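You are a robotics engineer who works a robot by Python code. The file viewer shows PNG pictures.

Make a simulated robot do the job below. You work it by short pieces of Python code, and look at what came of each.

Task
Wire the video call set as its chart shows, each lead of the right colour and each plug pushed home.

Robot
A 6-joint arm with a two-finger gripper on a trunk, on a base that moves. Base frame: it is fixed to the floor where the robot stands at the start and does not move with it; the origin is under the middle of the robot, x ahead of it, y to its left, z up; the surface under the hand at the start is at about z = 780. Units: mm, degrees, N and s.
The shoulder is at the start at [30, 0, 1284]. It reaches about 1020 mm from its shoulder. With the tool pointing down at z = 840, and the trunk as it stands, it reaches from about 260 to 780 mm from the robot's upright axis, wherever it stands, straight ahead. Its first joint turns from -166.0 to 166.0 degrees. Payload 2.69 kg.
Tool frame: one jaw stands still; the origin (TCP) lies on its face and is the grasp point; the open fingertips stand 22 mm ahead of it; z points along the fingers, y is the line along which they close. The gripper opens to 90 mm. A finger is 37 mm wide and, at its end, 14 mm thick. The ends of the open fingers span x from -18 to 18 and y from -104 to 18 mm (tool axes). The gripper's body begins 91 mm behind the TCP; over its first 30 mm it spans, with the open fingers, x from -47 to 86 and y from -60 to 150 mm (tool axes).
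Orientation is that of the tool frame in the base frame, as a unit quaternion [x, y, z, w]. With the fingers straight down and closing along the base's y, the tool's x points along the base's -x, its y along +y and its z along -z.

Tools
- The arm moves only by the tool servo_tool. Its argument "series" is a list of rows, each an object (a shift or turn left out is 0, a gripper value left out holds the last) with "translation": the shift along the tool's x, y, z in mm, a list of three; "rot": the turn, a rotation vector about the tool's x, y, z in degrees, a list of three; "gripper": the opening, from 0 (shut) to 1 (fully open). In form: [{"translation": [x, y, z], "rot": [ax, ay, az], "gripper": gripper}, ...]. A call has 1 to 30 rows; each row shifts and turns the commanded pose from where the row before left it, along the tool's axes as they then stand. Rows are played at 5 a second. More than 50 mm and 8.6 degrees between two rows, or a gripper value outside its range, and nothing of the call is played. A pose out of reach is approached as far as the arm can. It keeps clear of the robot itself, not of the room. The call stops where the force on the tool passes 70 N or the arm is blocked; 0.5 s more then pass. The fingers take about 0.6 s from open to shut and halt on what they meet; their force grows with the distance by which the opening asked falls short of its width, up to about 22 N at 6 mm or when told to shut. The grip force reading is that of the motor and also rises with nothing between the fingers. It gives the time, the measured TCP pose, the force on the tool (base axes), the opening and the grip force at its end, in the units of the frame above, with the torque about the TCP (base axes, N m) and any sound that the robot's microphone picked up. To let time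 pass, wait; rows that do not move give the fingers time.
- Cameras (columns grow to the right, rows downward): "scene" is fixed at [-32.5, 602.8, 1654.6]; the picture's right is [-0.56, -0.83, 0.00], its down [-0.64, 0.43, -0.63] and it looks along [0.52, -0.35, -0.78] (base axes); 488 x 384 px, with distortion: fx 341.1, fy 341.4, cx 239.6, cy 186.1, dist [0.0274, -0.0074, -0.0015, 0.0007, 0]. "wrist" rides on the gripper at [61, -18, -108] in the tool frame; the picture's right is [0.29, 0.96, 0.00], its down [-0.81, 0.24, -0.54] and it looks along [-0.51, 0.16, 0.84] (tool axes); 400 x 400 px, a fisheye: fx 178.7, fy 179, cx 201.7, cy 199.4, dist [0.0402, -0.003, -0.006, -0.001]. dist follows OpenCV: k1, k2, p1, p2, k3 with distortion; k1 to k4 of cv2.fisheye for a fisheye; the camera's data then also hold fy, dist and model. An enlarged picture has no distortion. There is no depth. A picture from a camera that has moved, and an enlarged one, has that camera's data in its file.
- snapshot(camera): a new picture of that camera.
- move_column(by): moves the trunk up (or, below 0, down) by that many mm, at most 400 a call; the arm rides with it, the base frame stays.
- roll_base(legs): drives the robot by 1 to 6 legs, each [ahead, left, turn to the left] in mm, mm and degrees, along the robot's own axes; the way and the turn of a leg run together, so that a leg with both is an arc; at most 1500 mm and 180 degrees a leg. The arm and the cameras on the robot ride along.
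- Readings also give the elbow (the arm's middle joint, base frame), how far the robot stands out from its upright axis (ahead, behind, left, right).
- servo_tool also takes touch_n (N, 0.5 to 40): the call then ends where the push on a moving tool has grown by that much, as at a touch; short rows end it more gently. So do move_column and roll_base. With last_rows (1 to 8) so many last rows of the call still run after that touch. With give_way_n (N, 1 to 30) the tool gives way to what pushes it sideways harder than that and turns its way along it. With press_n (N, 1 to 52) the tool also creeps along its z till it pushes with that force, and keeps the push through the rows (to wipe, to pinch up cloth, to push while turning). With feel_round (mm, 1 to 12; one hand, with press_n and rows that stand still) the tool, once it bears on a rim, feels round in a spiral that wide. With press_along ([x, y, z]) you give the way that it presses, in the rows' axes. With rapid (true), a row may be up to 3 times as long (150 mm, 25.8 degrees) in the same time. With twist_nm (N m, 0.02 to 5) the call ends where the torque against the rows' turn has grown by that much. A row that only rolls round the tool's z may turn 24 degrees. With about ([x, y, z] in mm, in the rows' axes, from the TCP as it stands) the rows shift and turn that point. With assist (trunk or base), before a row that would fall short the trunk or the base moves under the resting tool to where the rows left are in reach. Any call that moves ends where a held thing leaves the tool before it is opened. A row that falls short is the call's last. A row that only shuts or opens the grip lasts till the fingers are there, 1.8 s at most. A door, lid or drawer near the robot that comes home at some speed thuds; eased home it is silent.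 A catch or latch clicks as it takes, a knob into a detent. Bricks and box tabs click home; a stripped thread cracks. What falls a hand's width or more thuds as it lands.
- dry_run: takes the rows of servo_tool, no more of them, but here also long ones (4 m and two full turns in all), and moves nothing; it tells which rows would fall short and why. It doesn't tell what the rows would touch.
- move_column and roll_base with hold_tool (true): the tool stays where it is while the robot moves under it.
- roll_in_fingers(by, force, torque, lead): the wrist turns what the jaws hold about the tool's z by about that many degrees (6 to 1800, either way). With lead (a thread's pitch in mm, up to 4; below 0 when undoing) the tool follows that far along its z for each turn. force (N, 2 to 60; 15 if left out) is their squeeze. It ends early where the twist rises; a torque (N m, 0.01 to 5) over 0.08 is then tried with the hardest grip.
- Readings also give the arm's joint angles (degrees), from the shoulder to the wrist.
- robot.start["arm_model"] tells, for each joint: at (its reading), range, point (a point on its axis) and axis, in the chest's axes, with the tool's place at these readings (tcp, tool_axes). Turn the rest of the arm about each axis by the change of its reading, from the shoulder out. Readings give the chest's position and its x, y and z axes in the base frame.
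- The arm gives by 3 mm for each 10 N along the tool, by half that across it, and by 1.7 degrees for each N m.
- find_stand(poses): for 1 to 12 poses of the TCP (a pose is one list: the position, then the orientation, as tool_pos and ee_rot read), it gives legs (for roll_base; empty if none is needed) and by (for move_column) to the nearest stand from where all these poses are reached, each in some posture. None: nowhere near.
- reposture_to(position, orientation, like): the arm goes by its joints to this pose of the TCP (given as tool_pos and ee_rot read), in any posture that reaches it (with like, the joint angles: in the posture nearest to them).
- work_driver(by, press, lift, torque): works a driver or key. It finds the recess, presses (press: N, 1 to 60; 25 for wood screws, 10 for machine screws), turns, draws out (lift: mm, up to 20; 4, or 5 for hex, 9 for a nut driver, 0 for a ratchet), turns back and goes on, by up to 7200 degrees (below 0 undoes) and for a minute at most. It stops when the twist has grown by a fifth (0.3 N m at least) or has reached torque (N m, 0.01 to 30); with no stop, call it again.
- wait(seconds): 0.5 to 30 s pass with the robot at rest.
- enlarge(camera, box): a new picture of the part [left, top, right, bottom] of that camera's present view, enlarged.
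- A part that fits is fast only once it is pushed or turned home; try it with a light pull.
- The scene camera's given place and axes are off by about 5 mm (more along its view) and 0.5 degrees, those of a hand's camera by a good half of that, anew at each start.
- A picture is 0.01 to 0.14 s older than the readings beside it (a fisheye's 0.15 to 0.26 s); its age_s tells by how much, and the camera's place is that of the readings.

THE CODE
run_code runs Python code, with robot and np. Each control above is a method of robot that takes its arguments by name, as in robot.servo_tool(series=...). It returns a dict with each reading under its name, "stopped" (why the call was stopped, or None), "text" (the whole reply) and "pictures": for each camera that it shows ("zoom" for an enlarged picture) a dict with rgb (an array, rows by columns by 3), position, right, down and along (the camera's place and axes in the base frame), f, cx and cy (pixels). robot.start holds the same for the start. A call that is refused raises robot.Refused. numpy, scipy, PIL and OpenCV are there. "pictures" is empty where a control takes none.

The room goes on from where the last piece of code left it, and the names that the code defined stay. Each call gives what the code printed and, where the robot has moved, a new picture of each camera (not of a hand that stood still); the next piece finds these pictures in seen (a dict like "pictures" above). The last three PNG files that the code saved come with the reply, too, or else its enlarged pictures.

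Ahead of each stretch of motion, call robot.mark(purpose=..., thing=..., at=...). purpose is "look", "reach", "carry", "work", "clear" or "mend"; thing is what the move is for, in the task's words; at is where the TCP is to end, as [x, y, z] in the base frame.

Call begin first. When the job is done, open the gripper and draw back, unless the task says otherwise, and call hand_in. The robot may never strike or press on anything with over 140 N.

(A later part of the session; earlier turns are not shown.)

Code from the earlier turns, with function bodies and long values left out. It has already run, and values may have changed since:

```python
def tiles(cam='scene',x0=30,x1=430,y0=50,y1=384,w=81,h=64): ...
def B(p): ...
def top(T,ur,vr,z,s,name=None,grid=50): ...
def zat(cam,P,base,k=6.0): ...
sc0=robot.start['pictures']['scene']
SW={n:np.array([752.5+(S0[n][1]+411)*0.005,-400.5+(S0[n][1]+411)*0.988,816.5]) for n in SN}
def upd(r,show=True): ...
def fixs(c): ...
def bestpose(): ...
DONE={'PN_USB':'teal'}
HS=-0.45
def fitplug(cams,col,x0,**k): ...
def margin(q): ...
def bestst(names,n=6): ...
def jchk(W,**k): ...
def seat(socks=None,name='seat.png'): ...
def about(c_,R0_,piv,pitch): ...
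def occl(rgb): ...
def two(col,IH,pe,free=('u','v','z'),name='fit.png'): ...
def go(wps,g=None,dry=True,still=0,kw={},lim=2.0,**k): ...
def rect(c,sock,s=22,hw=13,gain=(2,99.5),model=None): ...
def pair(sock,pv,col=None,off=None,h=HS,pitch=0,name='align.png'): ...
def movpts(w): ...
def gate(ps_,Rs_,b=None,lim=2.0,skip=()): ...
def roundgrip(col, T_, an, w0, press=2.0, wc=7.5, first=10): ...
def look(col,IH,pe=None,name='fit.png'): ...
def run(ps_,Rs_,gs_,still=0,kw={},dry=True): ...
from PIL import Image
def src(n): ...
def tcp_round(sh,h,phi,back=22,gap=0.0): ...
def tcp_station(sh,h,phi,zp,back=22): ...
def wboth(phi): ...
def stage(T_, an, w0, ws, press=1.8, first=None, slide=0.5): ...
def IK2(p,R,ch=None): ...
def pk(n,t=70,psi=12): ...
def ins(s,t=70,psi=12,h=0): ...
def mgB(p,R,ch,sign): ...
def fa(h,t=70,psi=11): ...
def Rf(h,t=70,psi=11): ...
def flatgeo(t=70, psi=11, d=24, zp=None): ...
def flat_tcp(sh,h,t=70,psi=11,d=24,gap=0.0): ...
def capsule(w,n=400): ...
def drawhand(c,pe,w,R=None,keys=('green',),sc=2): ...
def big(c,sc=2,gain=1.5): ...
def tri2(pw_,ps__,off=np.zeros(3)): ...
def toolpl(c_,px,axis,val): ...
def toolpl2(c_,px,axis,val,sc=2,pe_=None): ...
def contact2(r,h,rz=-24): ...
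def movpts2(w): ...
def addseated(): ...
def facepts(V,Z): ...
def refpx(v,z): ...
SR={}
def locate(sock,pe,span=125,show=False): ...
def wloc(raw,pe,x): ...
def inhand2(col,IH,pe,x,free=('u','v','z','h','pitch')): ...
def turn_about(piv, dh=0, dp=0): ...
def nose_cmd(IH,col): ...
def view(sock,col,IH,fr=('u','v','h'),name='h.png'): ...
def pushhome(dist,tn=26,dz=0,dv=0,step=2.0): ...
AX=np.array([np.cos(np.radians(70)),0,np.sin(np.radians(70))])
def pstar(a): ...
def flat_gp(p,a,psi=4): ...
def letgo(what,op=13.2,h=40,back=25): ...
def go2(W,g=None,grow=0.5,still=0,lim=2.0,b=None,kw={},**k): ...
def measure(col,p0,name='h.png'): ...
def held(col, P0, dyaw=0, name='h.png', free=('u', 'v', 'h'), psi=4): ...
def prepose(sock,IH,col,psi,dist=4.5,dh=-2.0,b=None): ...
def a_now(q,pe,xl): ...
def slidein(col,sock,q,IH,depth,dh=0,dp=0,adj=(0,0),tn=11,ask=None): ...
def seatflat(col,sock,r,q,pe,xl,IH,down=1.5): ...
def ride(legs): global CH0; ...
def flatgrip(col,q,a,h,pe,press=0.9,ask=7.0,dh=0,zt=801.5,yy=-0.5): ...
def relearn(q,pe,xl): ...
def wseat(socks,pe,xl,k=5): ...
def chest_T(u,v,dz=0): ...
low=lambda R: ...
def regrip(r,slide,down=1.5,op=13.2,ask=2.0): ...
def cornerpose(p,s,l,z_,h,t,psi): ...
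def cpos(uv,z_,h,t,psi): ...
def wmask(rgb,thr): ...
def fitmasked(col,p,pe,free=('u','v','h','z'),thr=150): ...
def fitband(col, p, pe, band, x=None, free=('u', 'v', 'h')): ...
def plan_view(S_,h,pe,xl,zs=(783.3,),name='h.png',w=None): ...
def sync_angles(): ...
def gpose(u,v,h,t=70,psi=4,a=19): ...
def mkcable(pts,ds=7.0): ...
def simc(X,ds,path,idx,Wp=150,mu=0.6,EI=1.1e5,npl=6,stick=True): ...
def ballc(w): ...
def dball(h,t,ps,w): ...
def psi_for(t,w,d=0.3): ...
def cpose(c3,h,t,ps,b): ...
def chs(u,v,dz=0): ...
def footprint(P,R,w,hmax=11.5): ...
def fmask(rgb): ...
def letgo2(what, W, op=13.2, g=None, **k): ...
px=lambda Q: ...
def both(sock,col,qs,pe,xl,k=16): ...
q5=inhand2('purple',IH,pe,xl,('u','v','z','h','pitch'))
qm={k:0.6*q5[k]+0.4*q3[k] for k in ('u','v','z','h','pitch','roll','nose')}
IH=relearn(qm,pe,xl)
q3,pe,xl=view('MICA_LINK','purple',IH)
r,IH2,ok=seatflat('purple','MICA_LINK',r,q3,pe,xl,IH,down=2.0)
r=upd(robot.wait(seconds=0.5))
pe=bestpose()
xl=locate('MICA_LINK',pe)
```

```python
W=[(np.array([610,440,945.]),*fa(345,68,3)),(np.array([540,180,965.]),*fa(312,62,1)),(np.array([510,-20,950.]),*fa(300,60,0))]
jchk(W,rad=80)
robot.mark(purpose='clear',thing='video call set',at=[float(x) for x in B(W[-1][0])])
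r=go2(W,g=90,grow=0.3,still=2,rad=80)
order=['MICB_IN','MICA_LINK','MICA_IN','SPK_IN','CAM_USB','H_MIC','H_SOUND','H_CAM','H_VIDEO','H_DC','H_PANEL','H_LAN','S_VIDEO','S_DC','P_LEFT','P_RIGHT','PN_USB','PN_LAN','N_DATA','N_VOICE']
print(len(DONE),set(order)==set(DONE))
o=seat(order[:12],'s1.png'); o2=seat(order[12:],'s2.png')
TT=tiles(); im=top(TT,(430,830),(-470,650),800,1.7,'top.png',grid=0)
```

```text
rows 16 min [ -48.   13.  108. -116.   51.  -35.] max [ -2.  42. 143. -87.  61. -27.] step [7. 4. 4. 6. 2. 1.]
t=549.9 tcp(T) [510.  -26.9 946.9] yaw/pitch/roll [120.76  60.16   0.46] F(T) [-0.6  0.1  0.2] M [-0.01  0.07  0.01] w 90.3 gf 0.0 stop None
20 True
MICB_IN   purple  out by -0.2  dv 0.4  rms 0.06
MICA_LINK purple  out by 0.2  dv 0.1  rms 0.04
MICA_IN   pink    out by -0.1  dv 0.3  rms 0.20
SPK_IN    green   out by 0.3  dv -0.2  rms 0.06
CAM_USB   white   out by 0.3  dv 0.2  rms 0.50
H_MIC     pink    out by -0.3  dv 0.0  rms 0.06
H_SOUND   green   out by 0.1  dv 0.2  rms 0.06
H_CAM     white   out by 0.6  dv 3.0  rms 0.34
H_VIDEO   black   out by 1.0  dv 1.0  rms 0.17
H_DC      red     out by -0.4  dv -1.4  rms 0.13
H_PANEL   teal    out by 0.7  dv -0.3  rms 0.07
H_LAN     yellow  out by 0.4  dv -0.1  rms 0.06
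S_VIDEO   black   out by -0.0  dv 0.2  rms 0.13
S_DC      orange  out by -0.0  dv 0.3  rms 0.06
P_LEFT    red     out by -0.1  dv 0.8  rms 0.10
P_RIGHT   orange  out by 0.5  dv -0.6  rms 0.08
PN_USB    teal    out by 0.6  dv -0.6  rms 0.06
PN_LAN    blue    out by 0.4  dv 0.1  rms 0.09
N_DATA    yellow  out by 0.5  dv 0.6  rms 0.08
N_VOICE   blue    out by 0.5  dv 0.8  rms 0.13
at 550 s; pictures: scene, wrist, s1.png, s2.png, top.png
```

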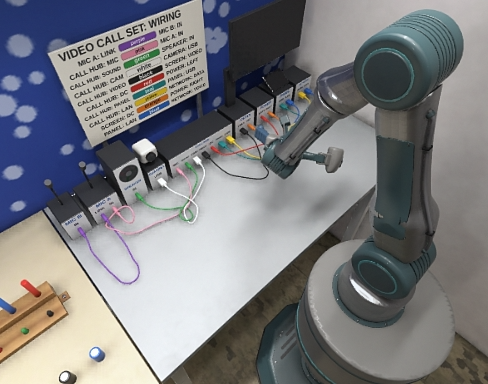

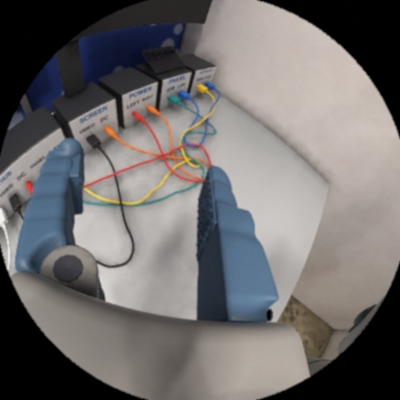

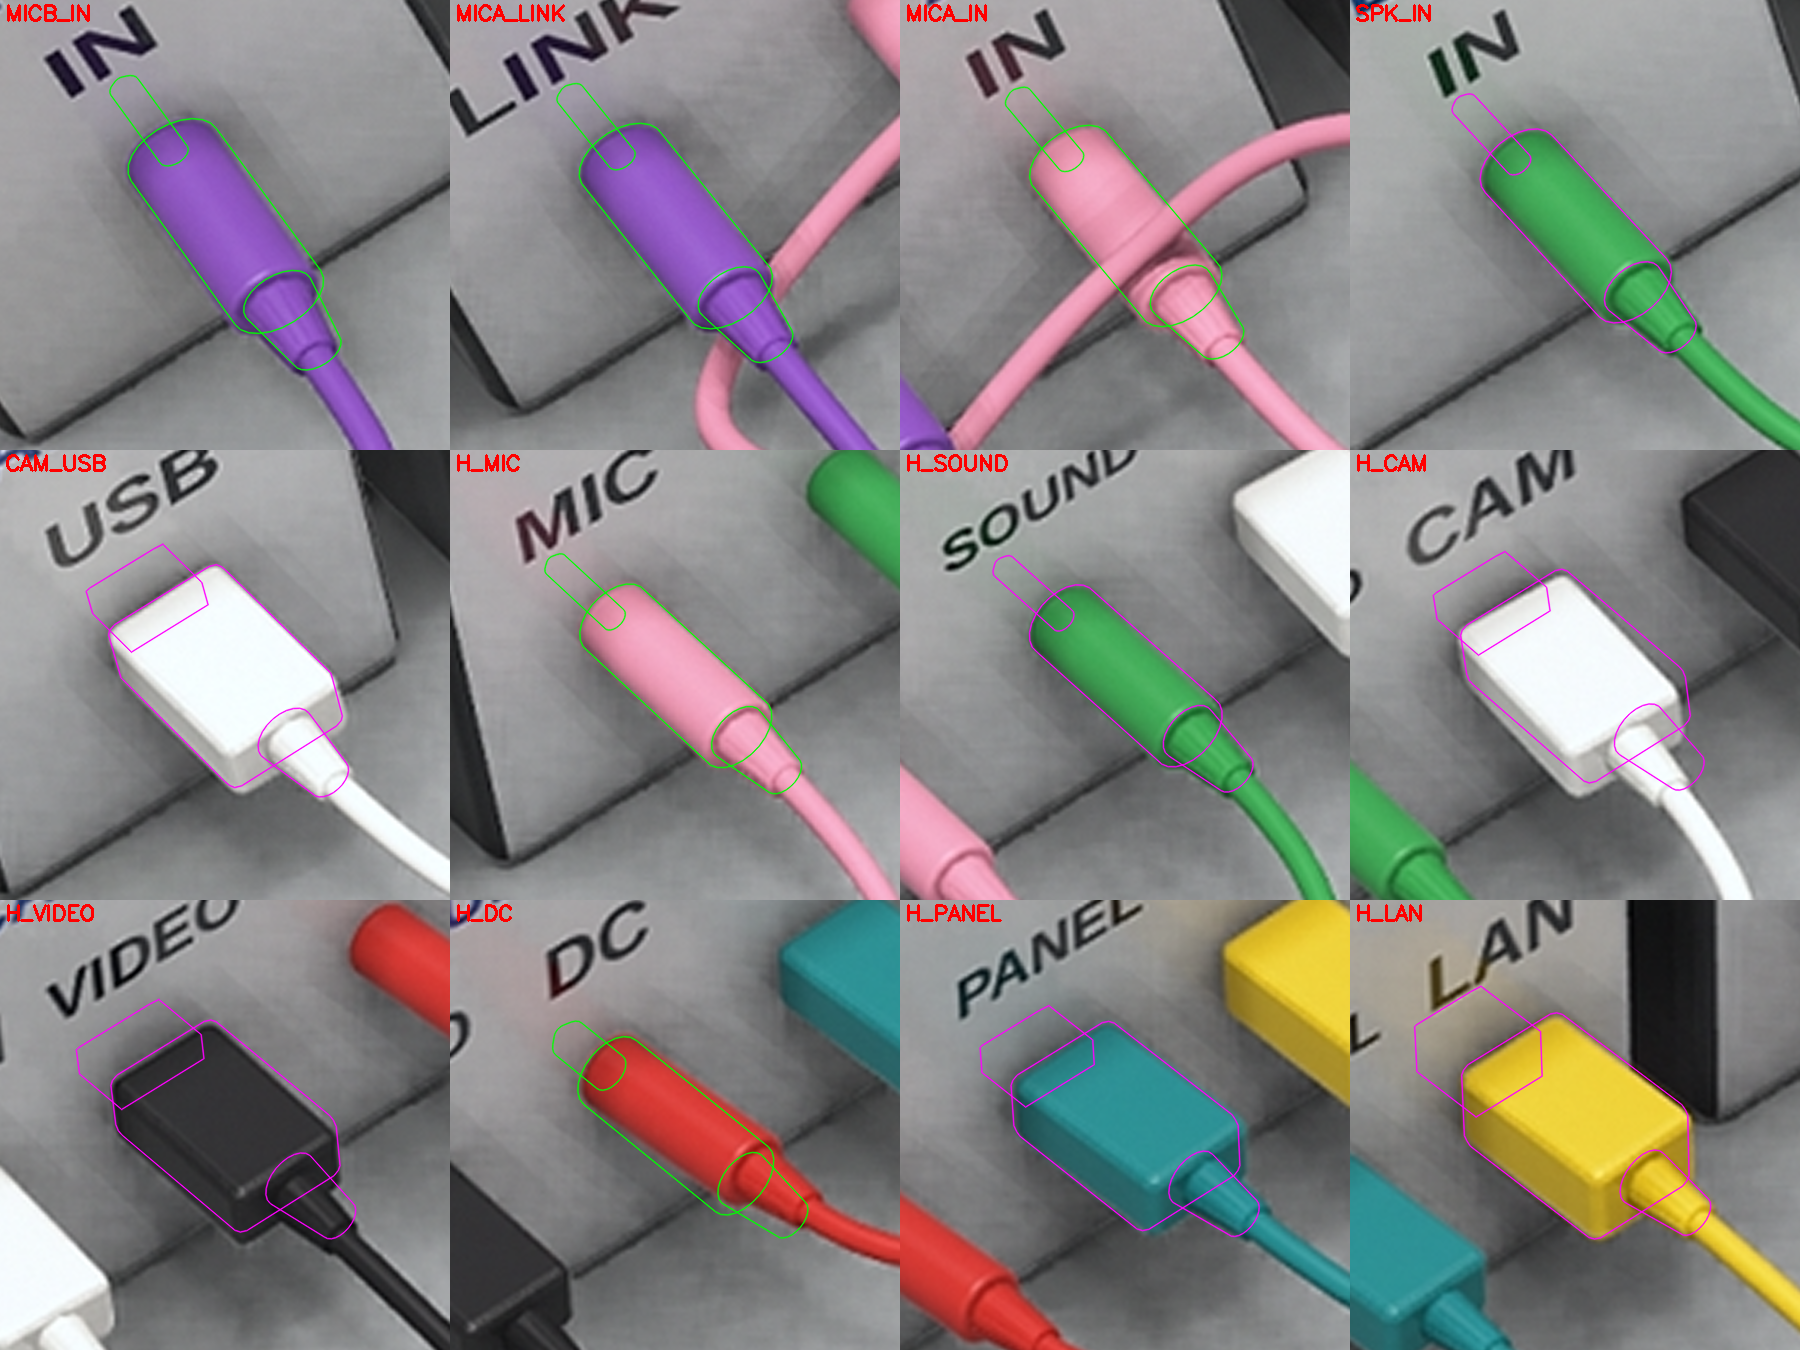

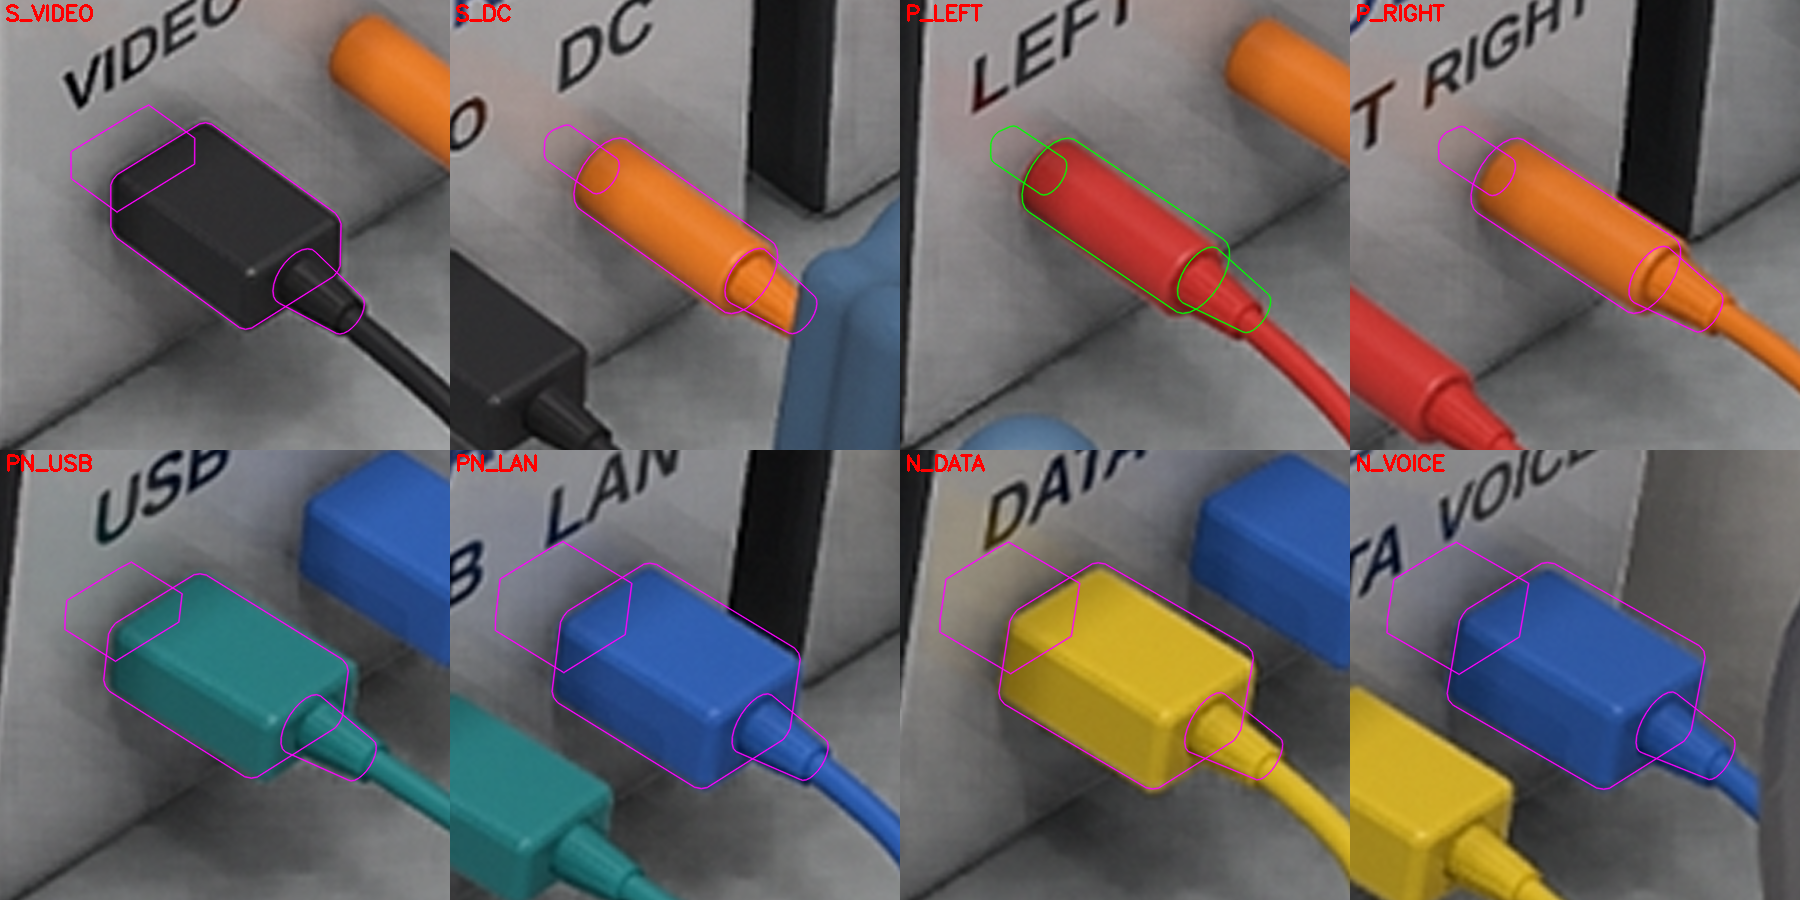

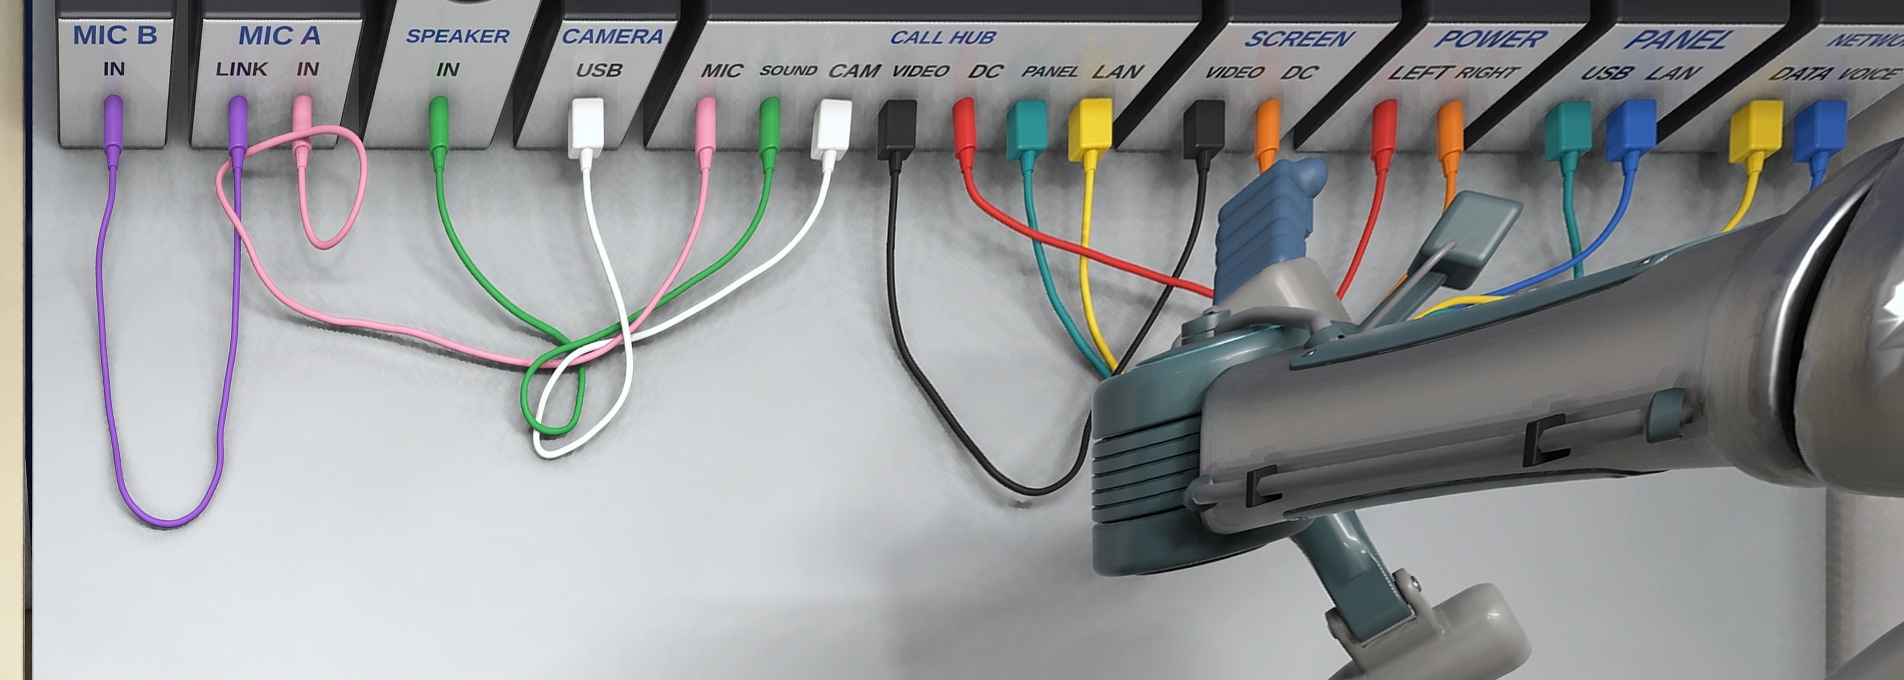

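```python
for s_ in ['H_VIDEO','S_VIDEO','H_PANEL','PN_USB','H_DC','P_RIGHT','H_LAN']:
    col=DONE[s_]; c=fixs(zat('scene',B(SW[s_]+[-14,0,0]),sc0,k=8)); P=SW[s_]
    q=fitplug([c],col,[P[0]-0.5,P[1],P[2],HS],free=('u','v','h','pitch'),quiet=True)
    print('%-8s gap %.2f dv %.2f yaw %.1f pitch %.1f rms %.2f'%(s_,P[0]-q['u'],q['v']-P[1],q['h']-HS,q['pitch'],q['rms']))
z=robot.enlarge(camera='scene',box=[40,0,230,150])['pictures']['zoom']
s_=robot.snapshot(camera='scene')['pictures']['scene']
s0=robot.start['pictures']['scene']
Image.fromarray(big(z,2,1.0)).save('a.png')
Image.fromarray(np.hstack([big(s0,2,1.1),big(s_,2,1.1)])).save('b.png')
```

```text
H_VIDEO  gap -0.01 dv 0.42 yaw 1.5 pitch -7.2 rms 0.15
S_VIDEO  gap -0.45 dv 0.00 yaw 1.3 pitch -2.6 rms 0.13
H_PANEL  gap 0.27 dv -0.07 yaw 2.6 pitch -2.7 rms 0.05
PN_USB   gap 0.20 dv -0.31 yaw 3.8 pitch -2.6 rms 0.04
H_DC     gap -0.19 dv -0.44 yaw 3.2 pitch 0.6 rms 0.05
P_RIGHT  gap 0.41 dv -0.18 yaw 2.5 pitch -1.1 rms 0.06
H_LAN    gap -0.09 dv -0.03 yaw 1.9 pitch -2.4 rms 0.05
at 550 s; pictures: a.png, b.png
```

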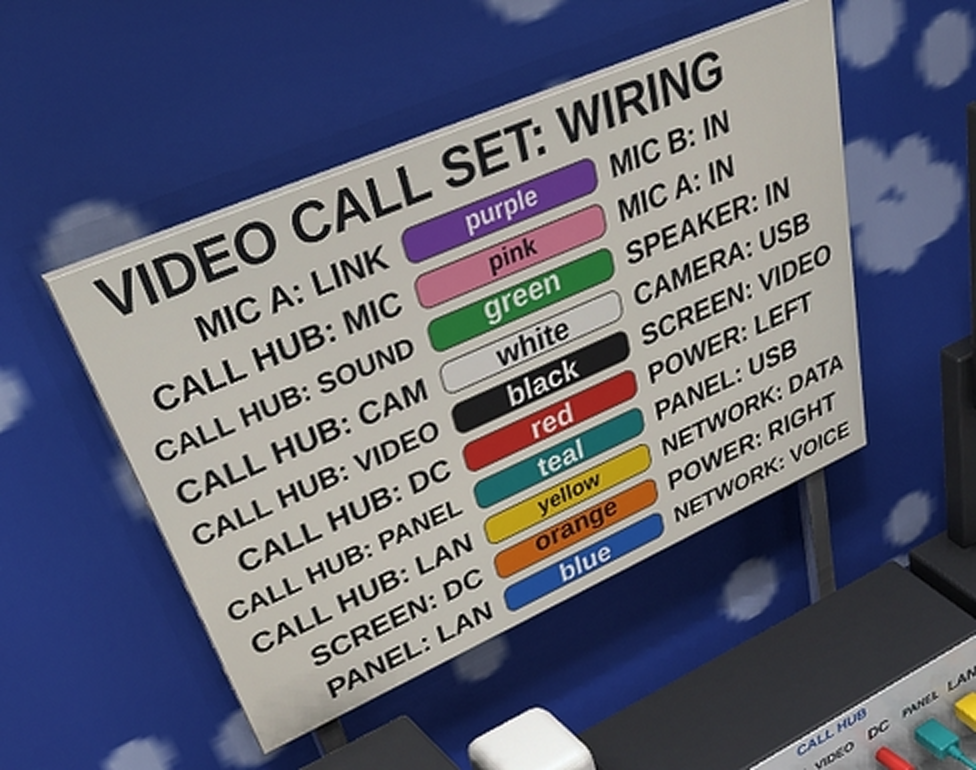

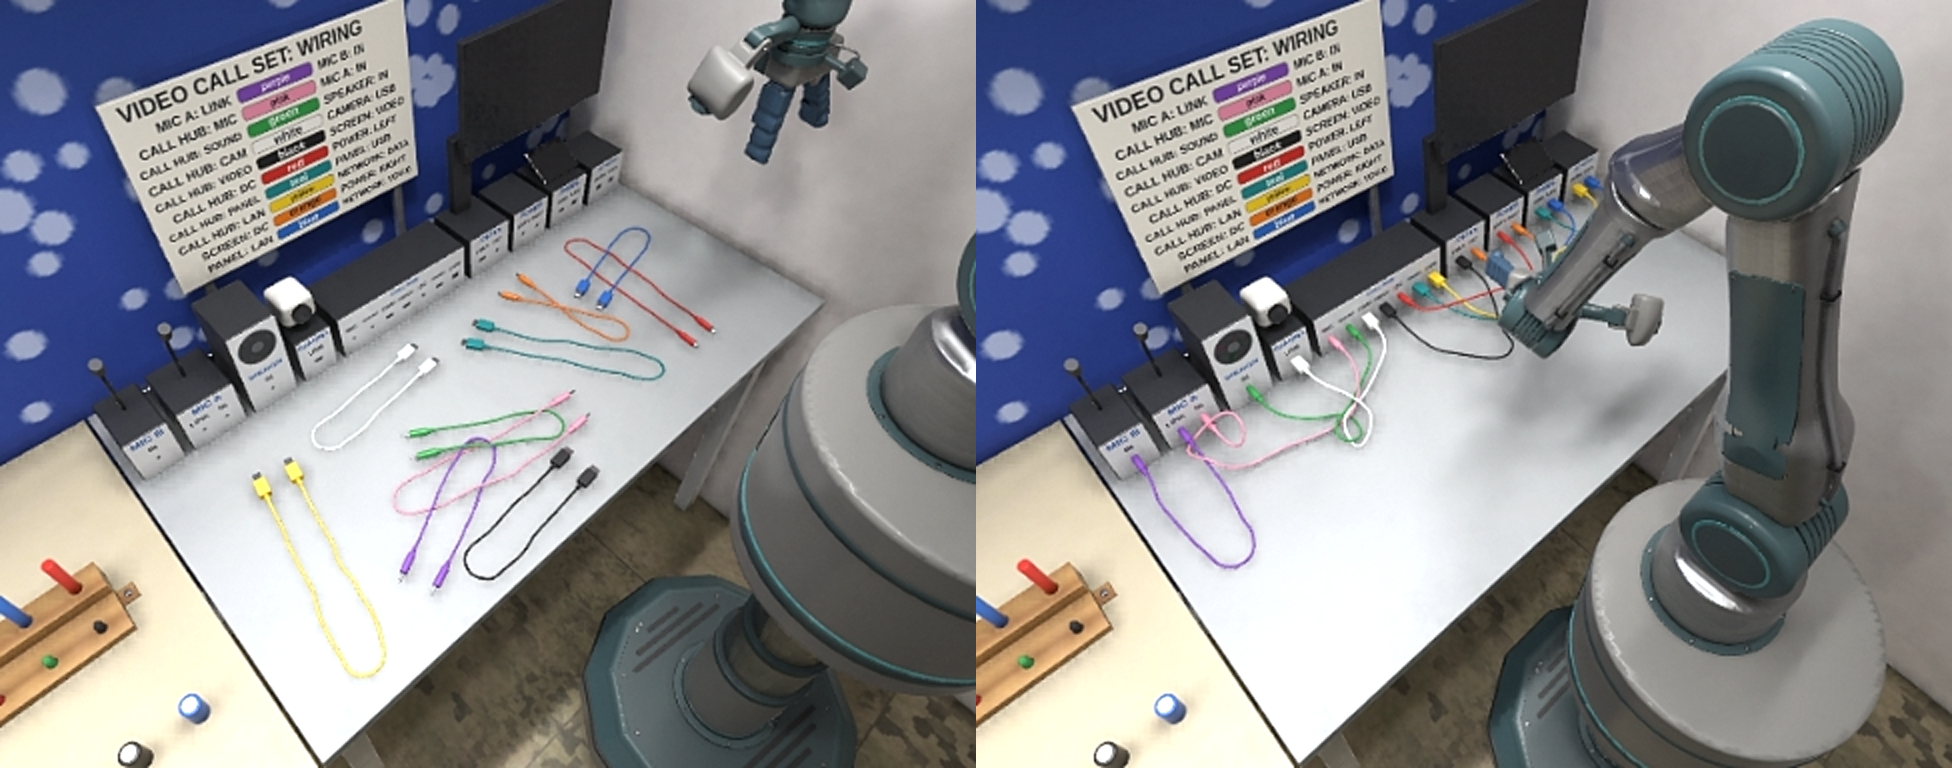

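Request:
hand_in()

```text
Handed in.
```

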